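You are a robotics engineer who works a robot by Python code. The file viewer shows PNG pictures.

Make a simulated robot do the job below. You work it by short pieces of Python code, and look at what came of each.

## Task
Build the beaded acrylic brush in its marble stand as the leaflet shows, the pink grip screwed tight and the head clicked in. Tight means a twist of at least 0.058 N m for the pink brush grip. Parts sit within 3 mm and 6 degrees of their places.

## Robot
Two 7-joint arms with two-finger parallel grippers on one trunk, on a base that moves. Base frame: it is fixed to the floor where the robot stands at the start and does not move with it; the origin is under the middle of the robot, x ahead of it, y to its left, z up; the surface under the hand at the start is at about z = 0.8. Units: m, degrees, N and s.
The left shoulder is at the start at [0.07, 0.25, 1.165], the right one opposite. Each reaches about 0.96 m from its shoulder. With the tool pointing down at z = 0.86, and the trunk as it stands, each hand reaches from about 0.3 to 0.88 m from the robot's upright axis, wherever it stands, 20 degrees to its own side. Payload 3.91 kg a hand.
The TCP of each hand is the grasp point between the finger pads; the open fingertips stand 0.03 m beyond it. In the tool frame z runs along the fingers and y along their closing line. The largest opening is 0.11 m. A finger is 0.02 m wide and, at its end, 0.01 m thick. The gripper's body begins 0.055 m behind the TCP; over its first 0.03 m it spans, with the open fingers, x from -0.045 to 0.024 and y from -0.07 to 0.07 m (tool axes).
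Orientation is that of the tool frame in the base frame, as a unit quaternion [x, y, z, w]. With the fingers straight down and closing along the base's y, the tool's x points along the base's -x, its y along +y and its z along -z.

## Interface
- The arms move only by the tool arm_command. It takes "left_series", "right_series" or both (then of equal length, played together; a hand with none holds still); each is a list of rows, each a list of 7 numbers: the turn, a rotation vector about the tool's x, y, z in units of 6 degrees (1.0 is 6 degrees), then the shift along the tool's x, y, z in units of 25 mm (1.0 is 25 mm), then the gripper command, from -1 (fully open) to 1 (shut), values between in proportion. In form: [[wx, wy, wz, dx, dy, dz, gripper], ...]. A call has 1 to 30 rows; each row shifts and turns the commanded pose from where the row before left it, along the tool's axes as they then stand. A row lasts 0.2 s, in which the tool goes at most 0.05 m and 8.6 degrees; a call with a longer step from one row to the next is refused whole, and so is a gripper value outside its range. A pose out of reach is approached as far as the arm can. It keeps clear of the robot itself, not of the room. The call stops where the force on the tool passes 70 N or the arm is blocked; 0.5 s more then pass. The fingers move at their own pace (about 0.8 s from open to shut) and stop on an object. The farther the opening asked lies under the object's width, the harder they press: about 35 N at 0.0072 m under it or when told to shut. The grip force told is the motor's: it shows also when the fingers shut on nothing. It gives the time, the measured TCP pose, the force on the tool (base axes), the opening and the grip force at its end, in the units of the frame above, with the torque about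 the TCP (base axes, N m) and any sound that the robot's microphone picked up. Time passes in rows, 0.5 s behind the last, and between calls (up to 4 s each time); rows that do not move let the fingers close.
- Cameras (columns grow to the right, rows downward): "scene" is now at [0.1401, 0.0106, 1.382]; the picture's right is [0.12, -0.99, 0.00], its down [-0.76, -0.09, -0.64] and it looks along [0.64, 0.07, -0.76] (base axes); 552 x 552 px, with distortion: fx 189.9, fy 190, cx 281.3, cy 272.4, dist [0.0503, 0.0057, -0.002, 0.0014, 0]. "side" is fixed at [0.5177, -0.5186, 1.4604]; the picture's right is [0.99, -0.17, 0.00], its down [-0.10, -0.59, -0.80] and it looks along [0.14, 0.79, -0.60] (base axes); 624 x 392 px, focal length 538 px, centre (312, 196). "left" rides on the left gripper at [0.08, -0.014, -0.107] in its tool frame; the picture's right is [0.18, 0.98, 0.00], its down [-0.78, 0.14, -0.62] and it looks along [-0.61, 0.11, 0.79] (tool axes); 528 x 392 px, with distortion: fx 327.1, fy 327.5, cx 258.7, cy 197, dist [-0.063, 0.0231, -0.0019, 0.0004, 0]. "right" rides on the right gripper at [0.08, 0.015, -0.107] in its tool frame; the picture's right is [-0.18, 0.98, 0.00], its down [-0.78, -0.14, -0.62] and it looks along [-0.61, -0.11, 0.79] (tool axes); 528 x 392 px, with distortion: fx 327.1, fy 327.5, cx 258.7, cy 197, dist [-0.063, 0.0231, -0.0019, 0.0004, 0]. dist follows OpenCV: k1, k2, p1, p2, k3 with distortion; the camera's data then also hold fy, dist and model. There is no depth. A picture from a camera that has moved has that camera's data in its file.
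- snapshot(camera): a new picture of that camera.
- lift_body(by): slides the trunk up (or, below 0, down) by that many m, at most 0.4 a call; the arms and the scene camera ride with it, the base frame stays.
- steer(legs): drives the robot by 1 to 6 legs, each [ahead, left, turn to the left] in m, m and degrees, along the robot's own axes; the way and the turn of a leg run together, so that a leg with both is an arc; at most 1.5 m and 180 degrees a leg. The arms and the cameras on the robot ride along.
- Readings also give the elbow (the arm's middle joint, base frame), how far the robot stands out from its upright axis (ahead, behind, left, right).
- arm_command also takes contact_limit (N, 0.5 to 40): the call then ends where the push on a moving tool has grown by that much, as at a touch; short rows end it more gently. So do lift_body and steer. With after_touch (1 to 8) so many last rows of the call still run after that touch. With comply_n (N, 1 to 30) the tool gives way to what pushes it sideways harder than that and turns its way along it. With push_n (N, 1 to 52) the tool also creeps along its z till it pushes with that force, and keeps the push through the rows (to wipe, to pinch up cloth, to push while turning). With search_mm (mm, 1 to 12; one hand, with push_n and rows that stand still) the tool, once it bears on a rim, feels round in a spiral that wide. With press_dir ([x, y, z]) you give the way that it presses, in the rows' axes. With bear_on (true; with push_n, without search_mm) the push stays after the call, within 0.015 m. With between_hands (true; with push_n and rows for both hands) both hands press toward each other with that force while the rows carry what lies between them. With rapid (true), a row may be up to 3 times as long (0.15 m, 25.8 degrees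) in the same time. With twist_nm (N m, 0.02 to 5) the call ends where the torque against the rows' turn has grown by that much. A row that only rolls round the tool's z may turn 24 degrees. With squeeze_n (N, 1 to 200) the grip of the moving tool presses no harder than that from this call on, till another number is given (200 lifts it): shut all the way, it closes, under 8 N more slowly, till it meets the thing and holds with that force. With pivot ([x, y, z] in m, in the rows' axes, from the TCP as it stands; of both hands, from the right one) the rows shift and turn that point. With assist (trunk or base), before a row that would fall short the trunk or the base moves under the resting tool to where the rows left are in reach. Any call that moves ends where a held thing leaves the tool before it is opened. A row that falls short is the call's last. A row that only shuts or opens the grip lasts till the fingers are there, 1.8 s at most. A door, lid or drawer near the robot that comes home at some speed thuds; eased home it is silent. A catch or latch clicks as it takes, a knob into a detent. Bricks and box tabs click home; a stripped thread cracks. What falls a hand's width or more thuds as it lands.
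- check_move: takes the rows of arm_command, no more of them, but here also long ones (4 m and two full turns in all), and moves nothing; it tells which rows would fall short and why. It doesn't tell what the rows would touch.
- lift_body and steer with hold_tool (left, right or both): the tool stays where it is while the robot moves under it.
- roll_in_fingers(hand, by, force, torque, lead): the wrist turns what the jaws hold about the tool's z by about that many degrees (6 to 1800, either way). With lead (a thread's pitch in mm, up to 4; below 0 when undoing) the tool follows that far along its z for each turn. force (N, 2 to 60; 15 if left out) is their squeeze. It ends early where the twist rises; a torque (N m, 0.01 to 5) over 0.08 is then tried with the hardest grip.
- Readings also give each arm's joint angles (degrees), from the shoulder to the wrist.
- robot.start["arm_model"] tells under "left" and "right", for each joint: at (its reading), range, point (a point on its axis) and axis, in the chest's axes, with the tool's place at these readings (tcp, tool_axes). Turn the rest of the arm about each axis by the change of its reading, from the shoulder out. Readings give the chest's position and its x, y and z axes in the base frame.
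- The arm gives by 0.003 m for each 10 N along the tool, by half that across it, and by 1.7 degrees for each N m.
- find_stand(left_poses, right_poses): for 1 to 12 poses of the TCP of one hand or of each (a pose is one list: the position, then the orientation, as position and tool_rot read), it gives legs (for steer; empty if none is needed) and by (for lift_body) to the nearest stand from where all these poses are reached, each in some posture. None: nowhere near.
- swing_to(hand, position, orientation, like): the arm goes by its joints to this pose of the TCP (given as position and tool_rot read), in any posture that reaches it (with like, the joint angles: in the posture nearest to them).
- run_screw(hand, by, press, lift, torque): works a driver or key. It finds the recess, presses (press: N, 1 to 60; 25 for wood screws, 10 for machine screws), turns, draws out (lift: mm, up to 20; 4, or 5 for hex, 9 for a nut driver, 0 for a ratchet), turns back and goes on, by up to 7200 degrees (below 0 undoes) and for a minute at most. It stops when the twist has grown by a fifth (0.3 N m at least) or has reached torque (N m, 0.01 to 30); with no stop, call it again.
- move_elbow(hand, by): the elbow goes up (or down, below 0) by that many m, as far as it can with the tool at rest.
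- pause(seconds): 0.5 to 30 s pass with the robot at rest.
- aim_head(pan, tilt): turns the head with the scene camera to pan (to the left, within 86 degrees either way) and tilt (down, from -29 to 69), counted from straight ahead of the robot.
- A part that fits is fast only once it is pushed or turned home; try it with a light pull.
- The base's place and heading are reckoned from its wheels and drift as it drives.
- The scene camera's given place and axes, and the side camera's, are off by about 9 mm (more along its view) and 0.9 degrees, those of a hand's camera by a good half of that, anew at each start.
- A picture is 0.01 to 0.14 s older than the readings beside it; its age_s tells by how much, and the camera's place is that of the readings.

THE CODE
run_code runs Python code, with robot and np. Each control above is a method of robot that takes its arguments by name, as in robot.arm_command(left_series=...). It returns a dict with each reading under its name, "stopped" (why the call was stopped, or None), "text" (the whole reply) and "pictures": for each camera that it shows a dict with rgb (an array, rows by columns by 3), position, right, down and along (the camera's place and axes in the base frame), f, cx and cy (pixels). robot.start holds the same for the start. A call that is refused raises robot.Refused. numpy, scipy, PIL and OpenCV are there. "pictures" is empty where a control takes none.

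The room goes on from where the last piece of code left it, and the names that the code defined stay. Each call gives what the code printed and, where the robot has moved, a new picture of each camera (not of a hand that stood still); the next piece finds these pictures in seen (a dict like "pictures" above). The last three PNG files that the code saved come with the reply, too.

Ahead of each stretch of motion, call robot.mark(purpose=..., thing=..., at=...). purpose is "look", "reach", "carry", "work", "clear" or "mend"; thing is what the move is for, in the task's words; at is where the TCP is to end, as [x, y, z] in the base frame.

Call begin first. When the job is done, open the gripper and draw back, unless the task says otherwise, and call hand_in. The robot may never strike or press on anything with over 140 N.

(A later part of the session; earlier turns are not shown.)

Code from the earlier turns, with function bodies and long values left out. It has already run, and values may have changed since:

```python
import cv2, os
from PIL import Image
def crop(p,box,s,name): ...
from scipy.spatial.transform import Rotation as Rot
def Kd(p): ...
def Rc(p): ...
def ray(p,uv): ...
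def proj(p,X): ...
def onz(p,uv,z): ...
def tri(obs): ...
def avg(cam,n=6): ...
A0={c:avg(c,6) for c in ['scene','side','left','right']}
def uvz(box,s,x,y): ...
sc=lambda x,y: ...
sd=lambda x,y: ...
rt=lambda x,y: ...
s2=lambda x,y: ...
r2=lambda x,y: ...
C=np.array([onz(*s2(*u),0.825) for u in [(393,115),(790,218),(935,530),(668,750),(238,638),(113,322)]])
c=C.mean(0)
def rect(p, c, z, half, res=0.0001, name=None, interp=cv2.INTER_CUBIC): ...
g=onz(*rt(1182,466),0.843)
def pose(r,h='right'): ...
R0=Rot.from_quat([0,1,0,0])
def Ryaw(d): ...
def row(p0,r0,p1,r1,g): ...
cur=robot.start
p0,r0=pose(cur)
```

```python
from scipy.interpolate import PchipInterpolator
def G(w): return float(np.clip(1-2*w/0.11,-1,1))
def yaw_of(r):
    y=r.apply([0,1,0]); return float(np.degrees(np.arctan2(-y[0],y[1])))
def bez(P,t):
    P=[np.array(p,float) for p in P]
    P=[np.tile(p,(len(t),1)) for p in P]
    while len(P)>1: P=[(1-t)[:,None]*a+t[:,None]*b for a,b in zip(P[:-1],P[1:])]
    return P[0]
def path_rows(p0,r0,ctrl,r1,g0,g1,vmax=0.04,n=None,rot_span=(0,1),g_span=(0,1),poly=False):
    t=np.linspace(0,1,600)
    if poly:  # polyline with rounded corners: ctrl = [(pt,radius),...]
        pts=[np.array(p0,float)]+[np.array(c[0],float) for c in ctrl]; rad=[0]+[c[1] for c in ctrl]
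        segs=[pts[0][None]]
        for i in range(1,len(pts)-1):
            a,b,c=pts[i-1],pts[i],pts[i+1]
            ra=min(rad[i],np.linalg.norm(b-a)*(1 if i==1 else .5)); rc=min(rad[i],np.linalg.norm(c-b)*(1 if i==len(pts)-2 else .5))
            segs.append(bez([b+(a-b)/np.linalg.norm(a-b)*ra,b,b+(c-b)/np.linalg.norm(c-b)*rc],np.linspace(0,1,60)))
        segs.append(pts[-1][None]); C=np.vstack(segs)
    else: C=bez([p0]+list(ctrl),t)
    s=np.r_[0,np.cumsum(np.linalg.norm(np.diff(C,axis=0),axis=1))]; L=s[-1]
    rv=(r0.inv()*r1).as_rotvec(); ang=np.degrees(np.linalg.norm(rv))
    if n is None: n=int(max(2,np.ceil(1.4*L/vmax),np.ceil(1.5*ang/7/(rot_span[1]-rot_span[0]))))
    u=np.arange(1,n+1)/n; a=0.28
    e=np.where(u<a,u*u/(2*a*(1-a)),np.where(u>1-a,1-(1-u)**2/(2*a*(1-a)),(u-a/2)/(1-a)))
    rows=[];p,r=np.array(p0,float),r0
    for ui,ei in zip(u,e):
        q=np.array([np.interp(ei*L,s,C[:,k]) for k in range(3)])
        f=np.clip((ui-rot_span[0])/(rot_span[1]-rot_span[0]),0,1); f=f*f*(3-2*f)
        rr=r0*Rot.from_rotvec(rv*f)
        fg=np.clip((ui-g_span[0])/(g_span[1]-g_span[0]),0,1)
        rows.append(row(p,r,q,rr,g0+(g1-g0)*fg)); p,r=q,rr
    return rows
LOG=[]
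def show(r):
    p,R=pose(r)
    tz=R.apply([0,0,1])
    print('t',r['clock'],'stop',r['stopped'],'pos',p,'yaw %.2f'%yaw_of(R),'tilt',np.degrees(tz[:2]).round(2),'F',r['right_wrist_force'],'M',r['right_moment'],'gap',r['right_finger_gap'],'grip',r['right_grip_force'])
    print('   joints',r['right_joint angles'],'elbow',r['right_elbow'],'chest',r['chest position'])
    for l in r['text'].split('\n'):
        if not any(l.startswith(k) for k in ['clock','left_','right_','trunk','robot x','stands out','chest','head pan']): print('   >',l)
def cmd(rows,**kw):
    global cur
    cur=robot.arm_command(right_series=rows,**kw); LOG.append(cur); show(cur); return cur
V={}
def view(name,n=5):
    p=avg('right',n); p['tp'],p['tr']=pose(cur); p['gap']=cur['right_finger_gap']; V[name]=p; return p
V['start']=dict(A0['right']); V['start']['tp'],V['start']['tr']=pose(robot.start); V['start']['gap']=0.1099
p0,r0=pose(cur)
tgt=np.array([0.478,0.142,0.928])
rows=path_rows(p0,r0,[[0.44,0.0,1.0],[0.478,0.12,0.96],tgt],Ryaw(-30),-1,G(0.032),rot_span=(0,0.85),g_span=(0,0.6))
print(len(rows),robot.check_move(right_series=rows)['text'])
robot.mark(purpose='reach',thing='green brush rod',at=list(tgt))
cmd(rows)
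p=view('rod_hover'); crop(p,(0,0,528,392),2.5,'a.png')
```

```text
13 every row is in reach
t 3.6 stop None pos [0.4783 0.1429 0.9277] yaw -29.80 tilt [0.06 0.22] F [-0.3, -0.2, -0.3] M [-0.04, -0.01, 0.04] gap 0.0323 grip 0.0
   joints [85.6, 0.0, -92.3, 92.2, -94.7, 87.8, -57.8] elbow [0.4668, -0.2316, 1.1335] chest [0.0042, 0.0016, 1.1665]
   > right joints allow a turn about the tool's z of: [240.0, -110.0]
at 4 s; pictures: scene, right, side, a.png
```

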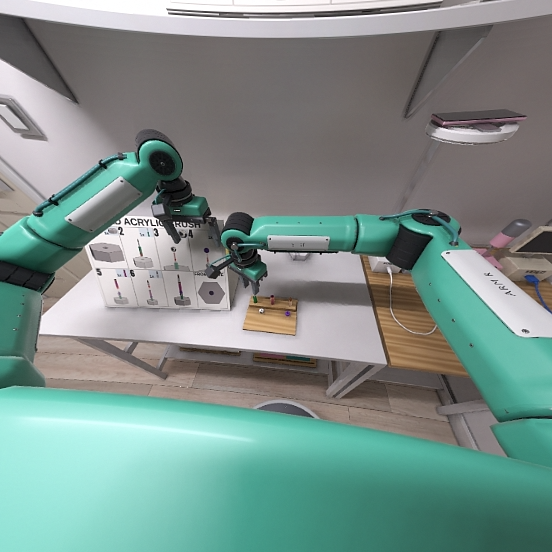

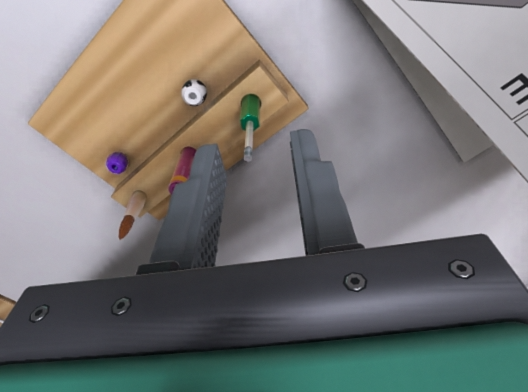

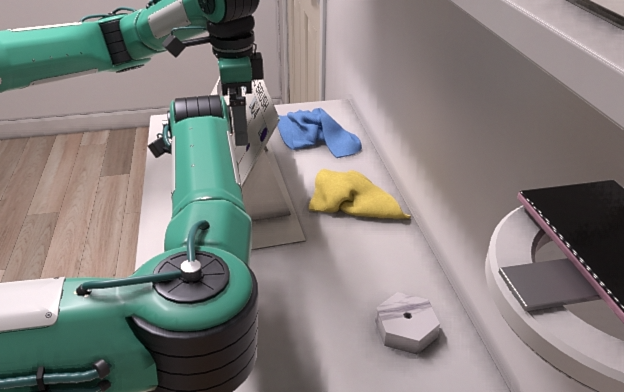

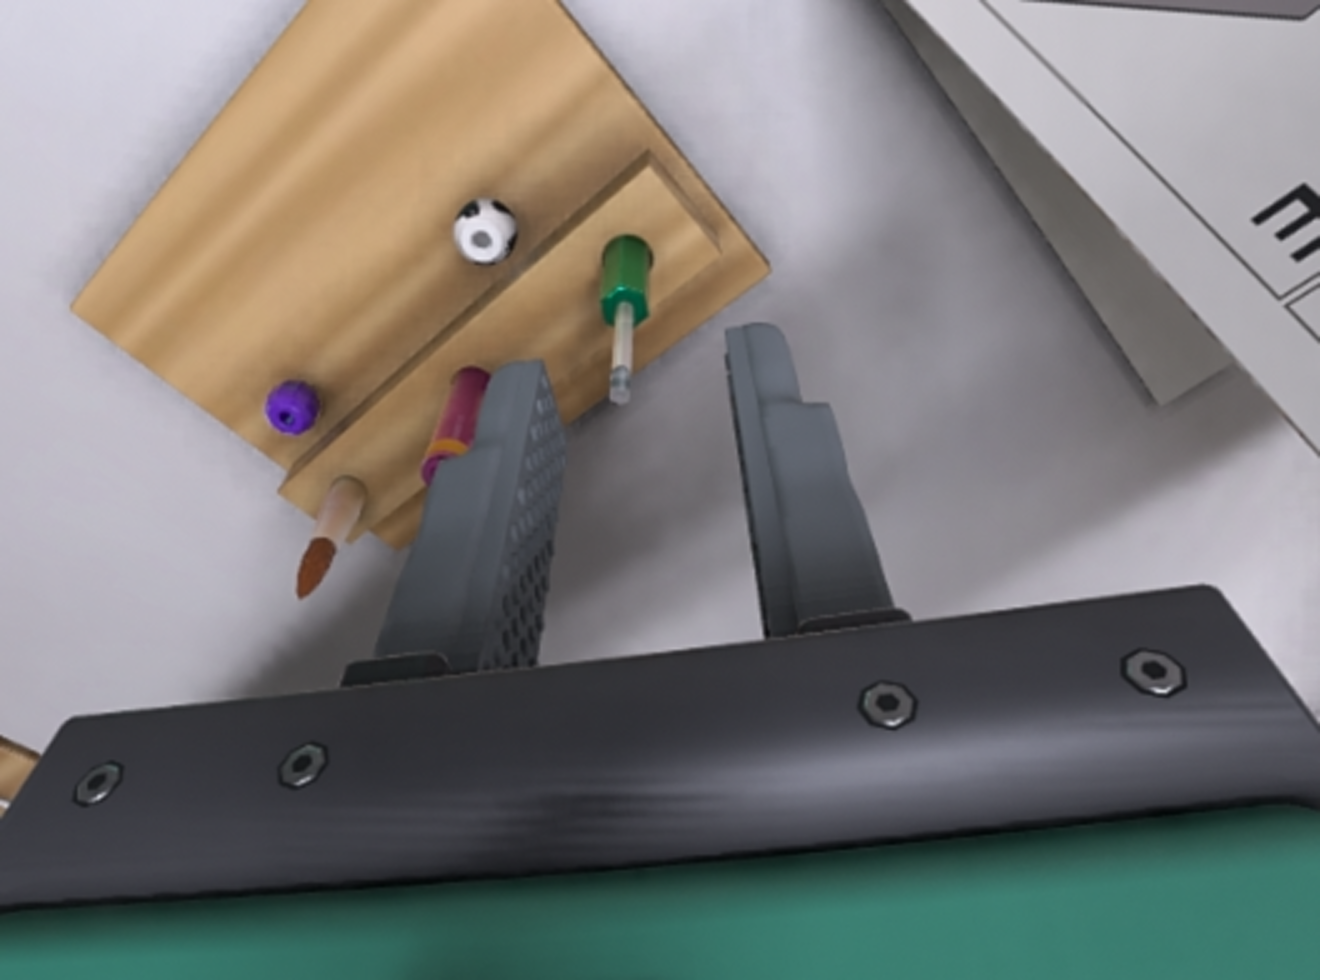

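```python
print('lamp',tri([(seen['scene'],(432,115)),(seen['side'],(519,194))]), tri([(seen['scene'],(426,129)),(seen['side'],(487,262))]))
p=V['rod_hover']
crop(p,(170,50,340,190),8,'a.png')
crop(p,(20,70,220,250),6,'b.png')
q=V['start']['rgb']
Image.fromarray(np.hstack([cv2.resize(q[140:260,80:170],None,fx=8,fy=8,interpolation=cv2.INTER_CUBIC),cv2.resize(q[100:220,360:450],None,fx=8,fy=8,interpolation=cv2.INTER_CUBIC)])).save('c.png')
for k,v in V.items():
    print(k,v['tr'].inv().apply(v['position']-v['tp']),(v['tr'].inv().as_matrix()@Rc(v)).T)
```

```text
lamp (array([ 0.7078, -0.2508,  1.256 ]), [0.0125, 0.0125]) (array([ 0.6934, -0.2588,  1.2238]), [0.0282, 0.0282])
start [ 0.0798  0.0146 -0.1069] [[-0.1799  0.9837  0.002 ]
 [-0.7749 -0.1405 -0.6163]
 [-0.606  -0.1124  0.7875]]
rod_hover [ 0.0798  0.0144 -0.1076] [[-0.1782  0.984   0.0025]
 [-0.774  -0.1386 -0.6178]
 [-0.6075 -0.112   0.7864]]
at 4 s; pictures: a.png, b.png, c.png
```

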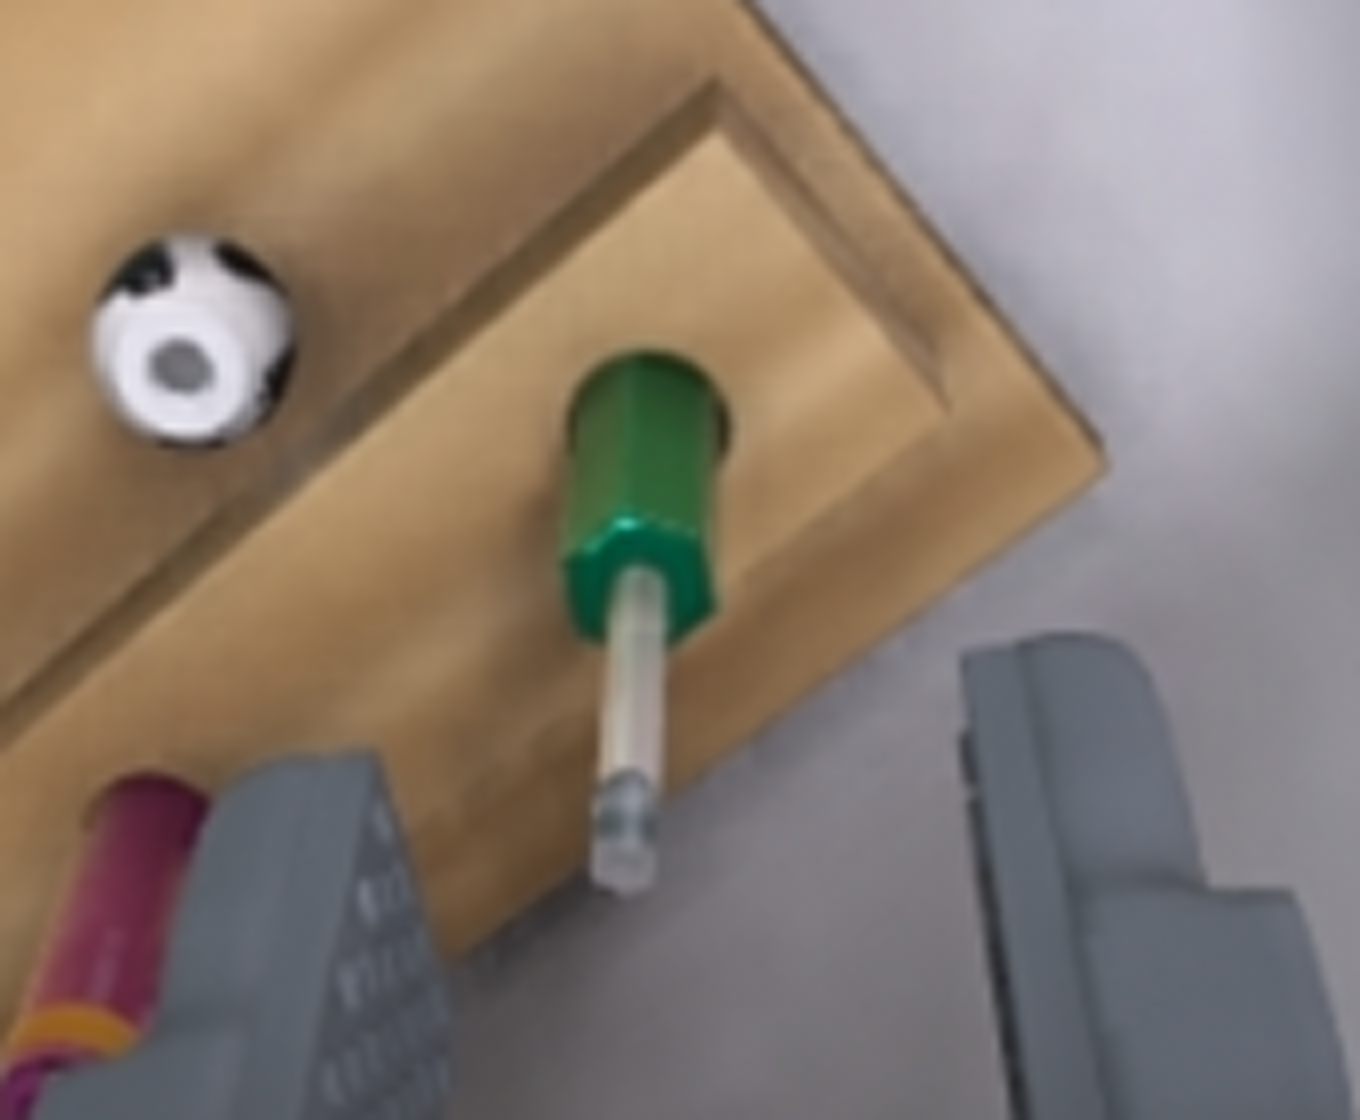

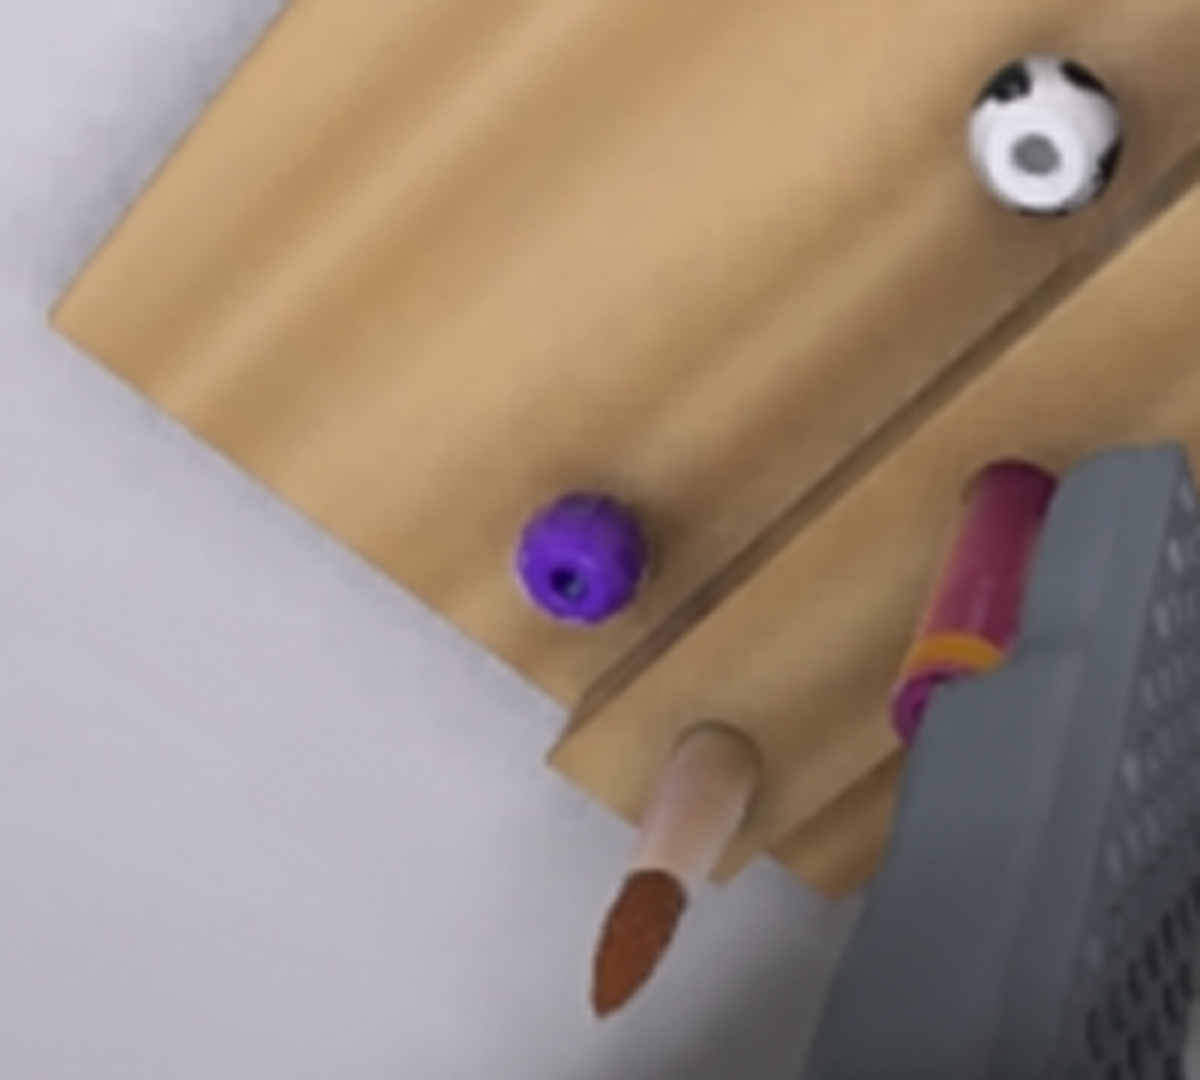

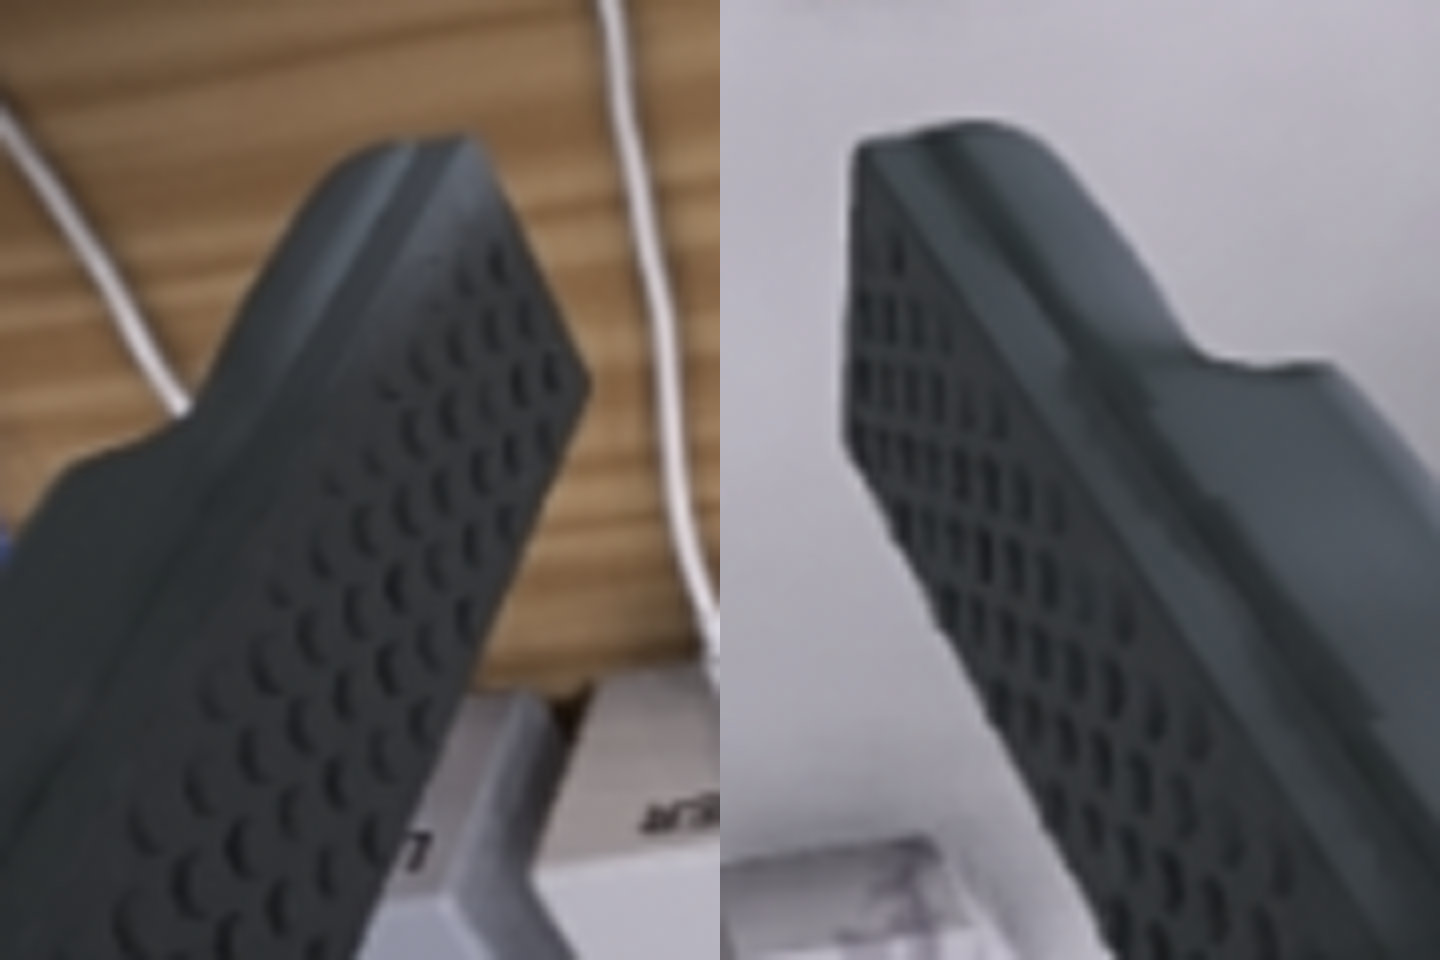

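```python
from scipy.optimize import least_squares
def nominal():
    ts=[v['tr'].inv().apply(v['position']-v['tp']) for v in V.values()]
    Rs=Rot.from_matrix([v['tr'].inv().as_matrix()@Rc(v) for v in V.values()]).mean()
    return np.mean(ts,0),Rs
def corr(p,d):
    q=dict(p); R=Rc(p); q['position']=np.array(p['position'])+R@d[:3]
    R2=R@Rot.from_rotvec(d[3:6]).as_matrix(); q['right'],q['down'],q['along']=R2.T; return q
def toolcam(d):
    t,R=nominal(); q=dict(V['start']); q['position']=t; q['right'],q['down'],q['along']=R.as_matrix().T
    return corr(q,d)
h1=lambda x,y:uvz((170,50),8,x,y); h2=lambda x,y:uvz((20,70),6,x,y); s0=lambda x,y:uvz((340,0),7,x,y)
FING=[(+1,-1,0.1099,uvz((80,140),8,470,135)),(-1,-1,0.1099,uvz((80,140),8,592,385)),(+1,1,0.1099,uvz((360,100),8,140,143)),(-1,1,0.1099,uvz((360,100),8,122,440)),
      (+1,-1,0.0323,h1(372,750)),(-1,-1,0.0323,h1(455,1005)),(+1,1,0.0323,h1(963,655))]
OBS={'whole':[('start',uvz((470,30),18,97,143)),('rod_hover',h1(182,364))],
 'phole':[('start',s0(430,345)),('rod_hover',h2(567,583))],
 'pcen':[('start',s0(422,336)),('rod_hover',h2(583,558))],
 'htip':[('start',s0(493,620)),('rod_hover',h2(602,1015))],
 'gtop':[('start',uvz((470,30),18,682,650)),('rod_hover',h1(640,588))],
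 'bar3':[('start',uvz((470,30),18,785,240)),('rod_hover',h1(720,128))],
 'bar2':[('start',s0(285,456)),('rod_hover',h2(547,762))],
 'bar1':[('start',s0(281,615)),('rod_hover',h2(720,885))],
 'c1':[('start',s0(232,688)),('rod_hover',h2(838,903))],
 'c2':[('start',uvz((470,30),18,527,865)),('rod_hover',h1(1110,465))]}
def BA(verbose=True):
    global D,PT,FW
    names=list(OBS); X0=[tri([(V[v],uv) for v,uv in OBS[n]])[0] for n in names]; vn=list(V)
    def res(x):
        d=x[:6]; fw,fz,fg=x[6:9]; r=[]
        tc=toolcam(d)
        for sx,sy,gap,uv in FING: r+=list((proj(tc,[sx*fw,sy*(gap/2+fg),fz])-uv)/0.5)
        dv=x[9:9+6*len(vn)].reshape(-1,6); cams={v:corr(corr(V[v],d),dv[i]) for i,v in enumerate(vn)}
        Xs=x[9+6*len(vn):].reshape(-1,3)
        for n,X in zip(names,Xs):
            for v,uv in OBS[n]: r+=list((proj(cams[v],X)-uv)/0.4)
        r+=list(d[:3]/0.004)+list(d[3:]/0.007)+[(fw-0.01)/0.001,(fz-0.03)/0.0007,fg/0.0005]
        r+=list((dv/np.array([.0002]*3+[.0007]*3)).ravel())
        return np.array(r)
    x0=np.r_[np.zeros(6),0.01,0.03,0,np.zeros(6*len(vn)),np.ravel(X0)]
    s=least_squares(res,x0,x_scale=0.001,loss='soft_l1',f_scale=2)
    cov=np.linalg.inv(s.jac.T@s.jac); sd_=np.sqrt(np.diag(cov))
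    D=s.x[:6]; FW=s.x[6:9]; PT=dict(zip(names,s.x[9+6*len(vn):].reshape(-1,3)))
    if verbose:
        print('D mm',D[:3]*1e3,'deg',np.degrees(D[3:]),'sd',sd_[:3]*1e3,np.degrees(sd_[3:6]),'finger',FW)
        print('rms',np.sqrt(np.mean(s.fun**2)),'fing res',s.fun[:2*len(FING)].round(1))
        for n,e in zip(names,sd_[9+6*len(vn):].reshape(-1,3)): print(n,PT[n],(e*1e3).round(2),[np.round(proj(corr(V[v],D),PT[n])-uv,1).tolist() for v,uv in OBS[n]])
        print('tool cam',toolcam(D)['position'])
BA()
```

```text
D mm [ 1.2439 -2.5502  2.477 ] deg [-0.6221  0.0547  0.088 ] sd [0.6858 0.6876 0.9295] [0.1935 0.2308 0.1071] finger [0.0095 0.0299 0.0009]
rms 0.5832266454687548 fing res [ 0.4 -0.1 -0.5 -0.2 -0.6  0.   0.8 -1.1  0.9 -0.1 -0.2  2.5 -0.5 -0.3]
whole [0.4512 0.11   0.8218] [0.55 0.89 1.88] [[0.0, -0.3], [0.0, 0.0]]
phole [0.4503 0.0218 0.8218] [0.65 1.13 1.36] [[0.0, 0.2], [-0.2, -0.2]]
pcen [0.4502 0.0222 0.8163] [0.66 1.14 1.38] [[0.0, 0.2], [-0.2, -0.2]]
htip [0.4795 0.0165 0.8737] [0.55 1.03 1.21] [[0.1, 0.1], [-0.1, -0.1]]
gtop [0.4794 0.1365 0.8544] [0.67 0.72 1.94] [[0.0, -0.3], [-0.0, -0.0]]
bar3 [0.4647 0.1567 0.8243] [0.62 0.66 2.32] [[0.0, -0.1], [-0.0, -0.0]]
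bar2 [ 0.465  -0.0034  0.824 ] [0.69 1.17 1.31] [[0.1, 0.5], [-0.3, -0.4]]
bar1 [ 0.4943 -0.0031  0.8244] [0.69 1.19 1.39] [[0.1, 0.5], [-0.3, -0.4]]
c1 [ 0.5145 -0.0073  0.8085] [0.74 1.26 1.51] [[0.1, 0.6], [-0.3, -0.4]]
c2 [0.514  0.1614 0.808 ] [0.88 0.7  2.49] [[0.1, 0.1], [-0.1, -0.1]]
tool cam [ 0.08    0.0158 -0.1037]
at 4 s; pictures: none, as the robot has not moved
```

```python
def C(name): return corr(V[name],D)
pc=C('rod_hover')
g=PT['gtop']
im=rect(pc,g,g[2],0.012,res=0.00003,name='a.png')
def onaxis(p,uv,xy):
    o,v=ray(p,uv); t=np.dot(np.array(xy[:2])-o[:2],v[:2])/np.dot(v[:2],v[:2]); X=o+t*v; return X
print('rod tip',onaxis(pc,h1(622,865),g),'thread start',onaxis(pc,h1(628,800),g))
print('rack hole',onz(pc,h1(649,425),0.8243))
hexp=[onz(pc,h1(*u),g[2]) for u in [(628,517),(700,535),(718,607),(585,636),(563,565)]]
for h in hexp: print(np.linalg.norm((h-g)[:2]),np.degrees(np.arctan2(h[1]-g[1],h[0]-g[0])))
def mmpp(p,X): return 1e3*np.dot(np.array(X)-p['position'],Rc(p)[:,2])/p['f']
print('white dia',mmpp(pc,PT['whole']-[0,0,.007])*203/8,'hole',mmpp(pc,PT['whole'])*65/8,'rod',mmpp(pc,g+[0,0,.02])*61/8,'purple',mmpp(pc,PT['pcen'])*130/6,'rackhole',mmpp(pc,g-[0,0,.03])*165/8)
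print('stand by start view',onz(C('start'),r2(585,568)[1],0.833))
```

```text
rod tip [0.4791 0.1363 0.8929] thread start [0.4793 0.1364 0.885 ]
rack hole [0.4794 0.1367 0.8243]
0.0056481679838125765 147.68569338821297
0.006106498166798487 93.15699562132332
0.005968809502516154 34.879535356767754
0.005696446035341723 -87.00468438528641
0.005900351681223092 -148.32489435256292
white dia 17.10296945830126 hole 5.340580527531975 rod 4.123308940479144 purple 16.82670245826414 rackhole 13.614427816713658
stand by start view [0.7599 0.0003 0.833 ]
at 4 s; pictures: a.png
```

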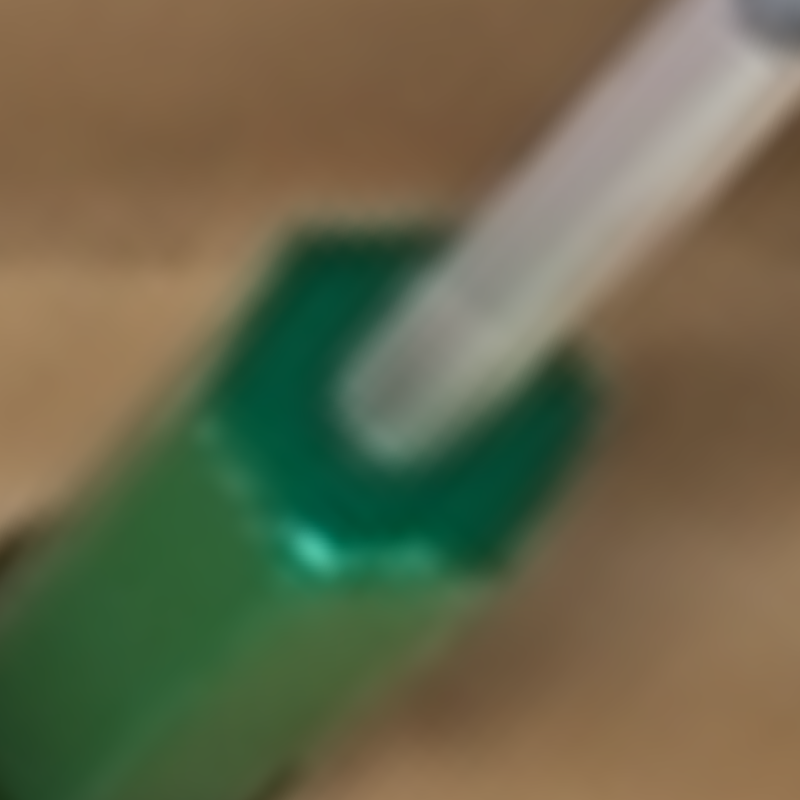

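```python
p0,r0=pose(cur)
tgt=np.array([0.4794,0.1365,0.870])
rows=path_rows(p0,r0,[[0.4794,0.1365,0.91],tgt],Ryaw(-29),G(0.032),G(0.022),n=5,g_span=(0.4,1))
rows+=[[0,0,0,0,0,0,1]]
robot.mark(purpose='reach',thing='green brush rod',at=list(tgt))
cmd(rows,squeeze_n=25)
p=view('rod_grip'); crop(p,(130,60,370,280),5,'a.png')
```

```text
t 6.0 stop None pos [0.4801 0.1354 0.8689] yaw -29.30 tilt [ 0.25 -0.42] F [-0.6, 0.4, 0.9] M [-0.01, -0.01, 0.02] gap 0.0101 grip 21.2
   joints [81.6, 0.4, -96.4, 91.1, -99.0, 84.0, -59.1] elbow [0.4631, -0.2325, 1.1055] chest [0.0041, 0.0016, 1.1665]
   > right joints allow a turn about the tool's z of: [240.0, -110.0]
at 6 s; pictures: scene, right, side, a.png
```

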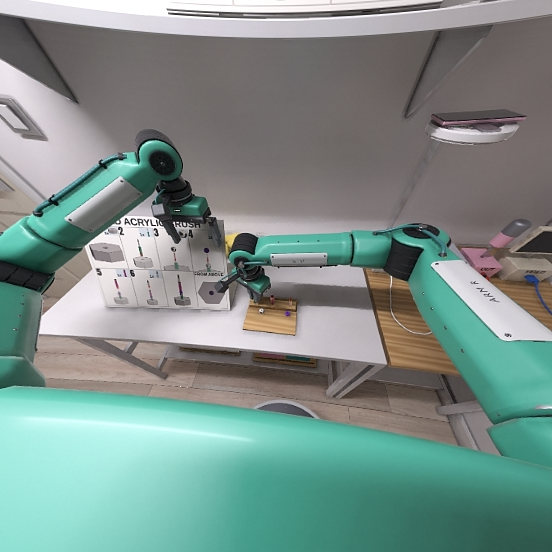

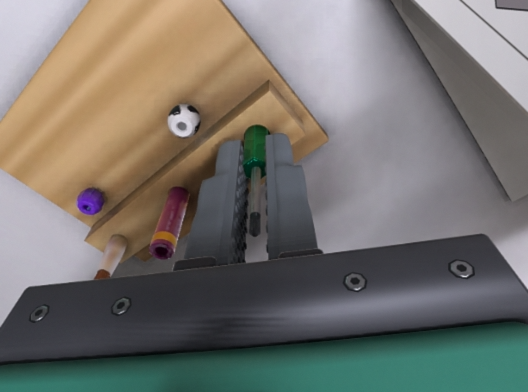

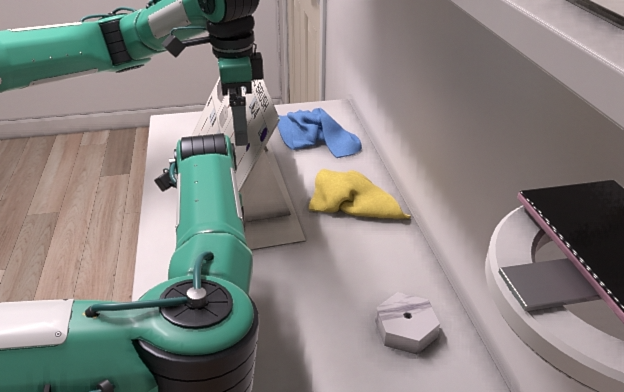

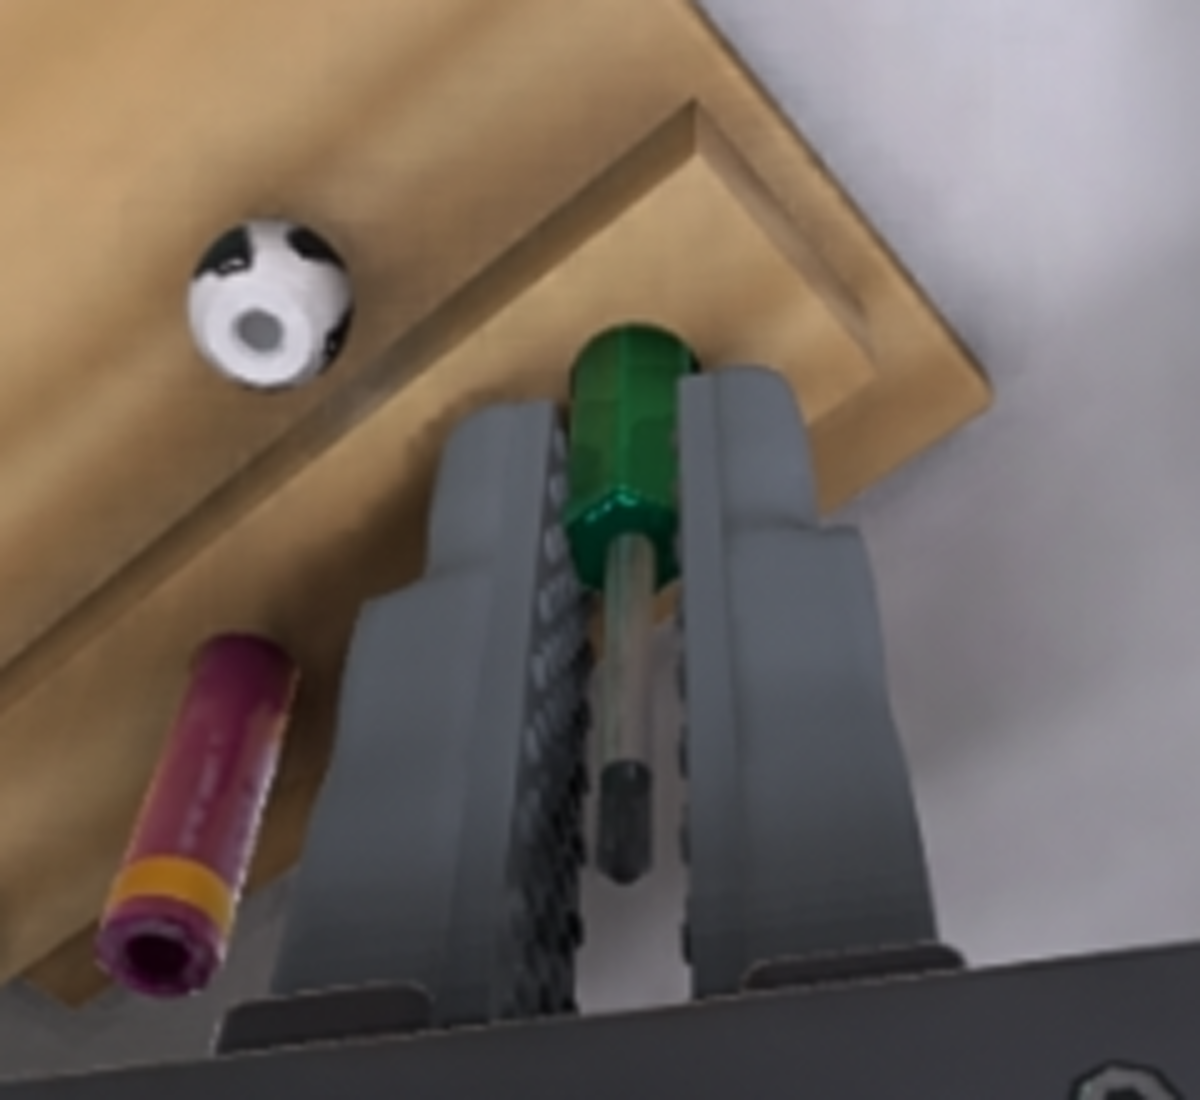

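```python
g1=lambda x,y:uvz((130,60),5,x,y)
crop(V['rod_grip'],(60,170,180,290),9,'a.png')
for k,v in V.items():
    print(k,v['tr'].inv().apply(v['position']-v['tp']),np.degrees((nominal()[1].inv()*Rot.from_matrix(v['tr'].inv().as_matrix()@Rc(v))).as_rotvec()))
r=robot.snapshot(camera='right'); print(r['text']); print(r['pictures']['right']['position'],V['rod_grip']['position'],seen['right']['position'],cur['pictures'].keys())
```

```text
start [ 0.0798  0.0146 -0.1069] [-0.0096 -0.0818  0.0406]
rod_hover [ 0.0798  0.0144 -0.1076] [-0.1167 -0.0432 -0.0572]
rod_grip [ 0.0805  0.0145 -0.1082] [0.1263 0.125  0.0166]
taken
[0.4165 0.1882 0.9764] [0.4165 0.1882 0.9764] [0.4165 0.1882 0.9764] dict_keys([])
at 6 s; pictures: a.png
```

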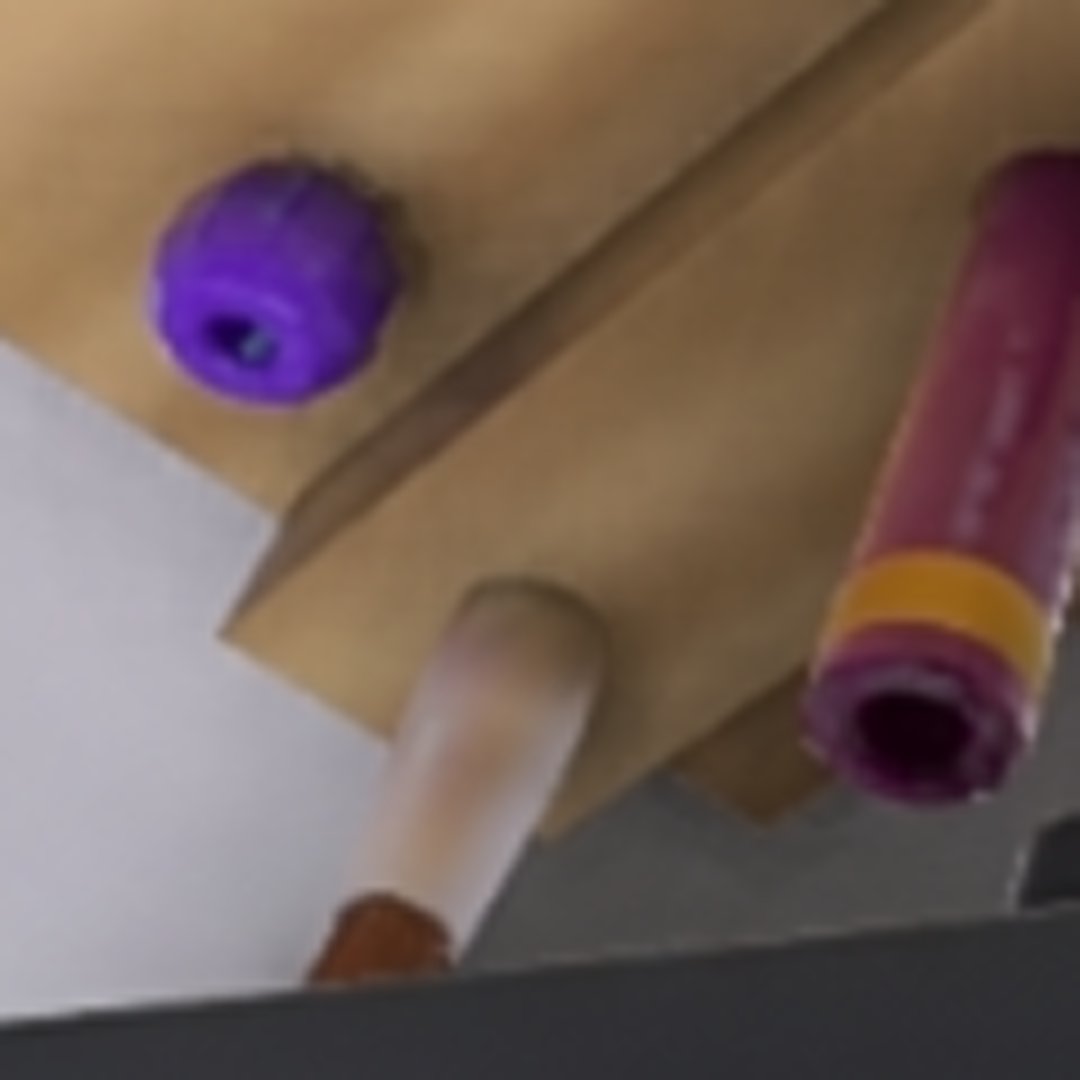

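```python
g2=lambda x,y:uvz((60,170),9,x,y)
OBS['whole'].append(('rod_grip',g1(259,330)))
OBS['phole'].append(('rod_grip',g2(240,341)))
OBS['pcen'].append(('rod_grip',g2(275,282)))
OBS['bar3'].append(('rod_grip',g1(697,153)))
OBS['bar2'].append(('rod_grip',g2(218,636)))
OBS['bar1'].append(('rod_grip',g2(548,843)))
OBS['c1'].append(('rod_grip',g2(768,828)))
OBS['c2'].append(('rod_grip',g1(995,400)))
OBS['pinktop']=[('start',s0(848,545)),('rod_grip',g2(912,728))]
OBS['wcen']=[('rod_hover',h1(193,340)),('rod_grip',g1(271,305)),('start',s0(928,256))]
OBS['bar4']=[('rod_hover',h1(950,408)),('rod_grip',g1(876,375))]
FING+=[(+1,-1,0.0101,g1(555,400)),(+1,1,0.0101,g1(679,378))]
BA()
def tcp_from_cam(p):
    t,R=nominal(); Rt=Rot.from_matrix(Rc(p))*R.inv(); return p['position']-Rt.apply(t),Rt
for k,v in V.items():
    a,b=tcp_from_cam(v); print(k,a,yaw_of(b),np.degrees(b.apply([0,0,1])[:2]),v['tp'])
tc=toolcam(D)
def inhand(uv,y=0.0):
    o,v=ray(tc,uv); return o+v*(y-o[1])/v[1]
for z in (0.014,0.0155,0.017): print(z,onz(tc,g1(629,550),z),onz(tc,g1(624,860),z-0.0385))
```

```text
D mm [ 1.7325 -1.8061  3.2162] deg [-0.3979 -0.1743  0.0434] sd [0.4468 0.6075 0.8091] [0.1515 0.154  0.0963] finger [0.0095 0.0299 0.0008]
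rms 0.6009530001438167 fing res [ 0.8  0.  -0.3 -0.2 -0.5 -0.   1.2 -1.2  1.2 -0.   0.1  2.5 -0.7 -0.2
 -1.1 -0.3 -0.1  0.2]
whole [0.4511 0.1092 0.8195] [0.4  0.64 1.37] [[-0.1, -0.3], [0.1, -0.6], [-0.1, 0.5]]
phole [0.45   0.0207 0.8199] [0.46 0.82 1.06] [[-0.1, 0.2], [0.1, -0.8], [-0.2, 0.5]]
pcen [0.4499 0.0212 0.8141] [0.47 0.83 1.08] [[-0.1, 0.1], [0.2, -1.1], [-0.2, 0.8]]
htip [0.4796 0.0155 0.8722] [0.46 0.75 1.02] [[-0.0, 0.2], [0.0, -0.8]]
gtop [0.4798 0.1358 0.8521] [0.55 0.53 1.43] [[-0.1, -0.0], [0.0, -0.7]]
bar3 [0.4648 0.156  0.8217] [0.51 0.45 1.66] [[-0.1, -0.2], [-0.2, -0.7], [0.2, 0.6]]
bar2 [ 0.4647 -0.0045  0.8222] [0.49 0.85 1.04] [[-0.1, 0.5], [-0.1, -1.1], [-0.2, 0.6]]
bar1 [ 0.4943 -0.0043  0.8226] [0.52 0.86 1.08] [[0.1, 0.8], [0.1, -0.8], [-0.4, 0.3]]
c1 [ 0.5143 -0.0085  0.8061] [0.57 0.91 1.14] [[-0.0, 0.6], [-0.1, -1.2], [-0.2, 0.6]]
c2 [0.5144 0.1608 0.8051] [0.75 0.47 1.71] [[-0.0, 0.3], [-0.1, -0.6], [-0.0, 0.4]]
pinktop [0.4794 0.0756 0.8659] [0.47 0.69 1.07] [[-0.0, 0.3], [-0.2, 0.5]]
wcen [0.4512 0.109  0.8133] [0.41 0.65 1.39] [[0.3, -0.7], [-0.2, 0.5], [-0.1, 0.0]]
bar4 [0.4943 0.156  0.8225] [1.38 0.71 3.08] [[-0.4, -0.5], [0.3, 0.3]]
tool cam [ 0.0792  0.0161 -0.1039]
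start [ 0.3973 -0.1465  1.1369] -0.08224390578003016 [-0.1121 -0.0405] [ 0.3971 -0.1464  1.1375]
rod_hover [0.4786 0.1425 0.9279] -29.777913780070648 [0.1036 0.0934] [0.4783 0.1429 0.9277]
rod_grip [0.4797 0.136  0.8693] -29.231059561023958 [ 0.2173 -0.255 ] [0.4801 0.1354 0.8689]
0.014 [0.0023 0.0001 0.014 ] [ 0.0028  0.0003 -0.0245]
0.0155 [ 0.0013 -0.0001  0.0155] [ 0.0014 -0.     -0.023 ]
0.017 [ 0.0003 -0.0003  0.017 ] [-0.0001 -0.0003 -0.0215]
at 6 s; pictures: none, as the robot has not moved
```

```python
import copy
for v in V.values():
    v.setdefault('cam0',(np.array(v['position']),Rc(v)))
def nominal():
    ts=[v['tr'].inv().apply(v['cam0'][0]-v['tp']) for v in V.values()]
    Rs=Rot.from_matrix([v['tr'].inv().as_matrix()@v['cam0'][1] for v in V.values()]).mean()
    return np.mean(ts,0),Rs
def blend(w):
    t,R=nominal()
    for v in V.values():
        Ra=Rot.from_matrix(v['cam0'][1])*R.inv(); pa=v['cam0'][0]-Ra.apply(t)
        Rm=Ra*Rot.from_rotvec((Ra.inv()*v['tr']).as_rotvec()*w); pm=pa*(1-w)+v['tp']*w
        v['bp'],v['br']=pm,Rm
        v['position']=pm+Rm.apply(t); v['right'],v['down'],v['along']=(Rm*R).as_matrix().T
def rms():
    return np.sqrt(np.mean([np.sum((proj(corr(V[v],D),PT[n])-uv)**2) for n in OBS for v,uv in OBS[n]]))
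for w in (0,0.5,1):
    blend(w); BA(False); print(w,rms(),D[:3]*1e3,np.degrees(D[3:]),PT['gtop'],PT['whole'],PT['c1'],onz(C('start'),r2(585,568)[1],PT['c1'][2]+0.025))
p0,r0=pose(cur)
tgt=np.array([0.759,-0.001,0.915])
rows=path_rows(p0,r0,[([p0[0],p0[1],0.945],0.035),([0.72,0.018,0.945],0.05),(tgt,0)],Ryaw(-29),1,1,poly=True)
print(len(rows),robot.check_move(right_series=rows))
```

```text
0 0.6364235139794763 [ 1.7325 -1.8061  3.2162] [-0.3979 -0.1743  0.0434] [0.4798 0.1358 0.8521] [0.4511 0.1092 0.8195] [ 0.5143 -0.0085  0.8061] [ 0.7588 -0.0016  0.8311]
0.5 0.38123298088488644 [ 1.8399 -2.0964  3.166 ] [-0.5069 -0.2044 -0.0029] [0.4798 0.1358 0.8522] [0.4511 0.1091 0.8196] [ 0.5144 -0.0086  0.8064] [ 0.7595 -0.0013  0.8314]
1 0.4088126744905426 [ 1.8948 -2.405   3.0957] [-0.6261 -0.2153 -0.0523] [0.4797 0.1358 0.8524] [0.4512 0.1091 0.8198] [ 0.5145 -0.0086  0.8068] [ 0.7603 -0.0008  0.8318]
14 {'stopped': None, 'text': 'every row is in reach', 'every row is in reach': '', 'pictures': {}}
at 6 s; pictures: scene, side
```

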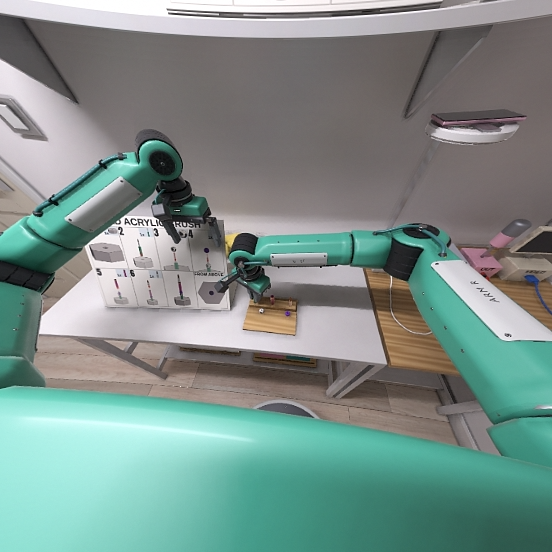

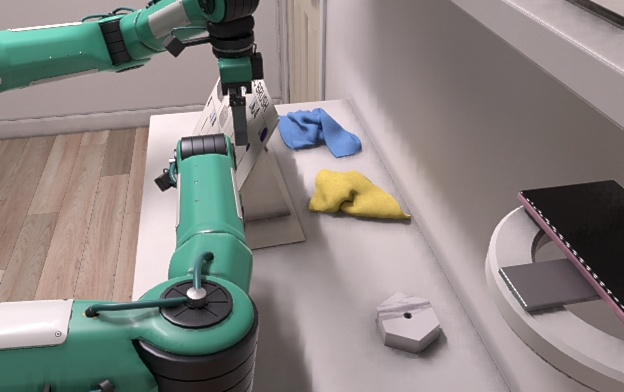

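```python
blend(0.6); BA(False)
def view(name,n=5):
    p=avg('right',n); p['tp'],p['tr']=pose(cur); p['gap']=cur['right_finger_gap']; p['cam0']=(np.array(p['position']),Rc(p)); V[name]=p; blend(0.6)
    print(name,'blended',p['bp'],'yaw %.2f'%yaw_of(p['br']),'tilt',np.degrees(p['br'].apply([0,0,1])[:2]).round(2)); return p
p0,r0=V['rod_grip']['bp'],V['rod_grip']['br']
tgt=np.array([0.7595,-0.001,0.925])
rows=path_rows(p0,r0,[([p0[0],p0[1],0.93],0.035),(tgt,0)],Ryaw(-29),1,1,poly=True,n=15)
robot.mark(purpose='carry',thing='green brush rod',at=list(tgt))
cmd(rows)
p=view('rod_over'); crop(p,(150,20,370,250),5,'a.png')
sv=avg('side',4); crop(sv,(350,230,470,360),8,'b.png')
```

```text
t 9.4 stop None pos [ 0.76   -0.0022  0.9235] yaw -28.96 tilt [-0.14 -0.08] F [-0.1, -0.1, 0.1] M [-0.02, -0.02, 0.0] gap 0.0101 grip 20.9
   joints [86.4, 1.2, -91.0, 43.7, -91.9, 86.5, -108.4] elbow [0.4714, -0.2383, 1.1409] chest [0.0048, 0.0017, 1.1653]
   > right joints allow a turn about the tool's z of: [280.0, -60.0]
rod_over blended [ 0.7598 -0.0015  0.9236] yaw -28.94 tilt [-0.13 -0.06]
at 9 s; pictures: scene, right, side, a.png, b.png
```

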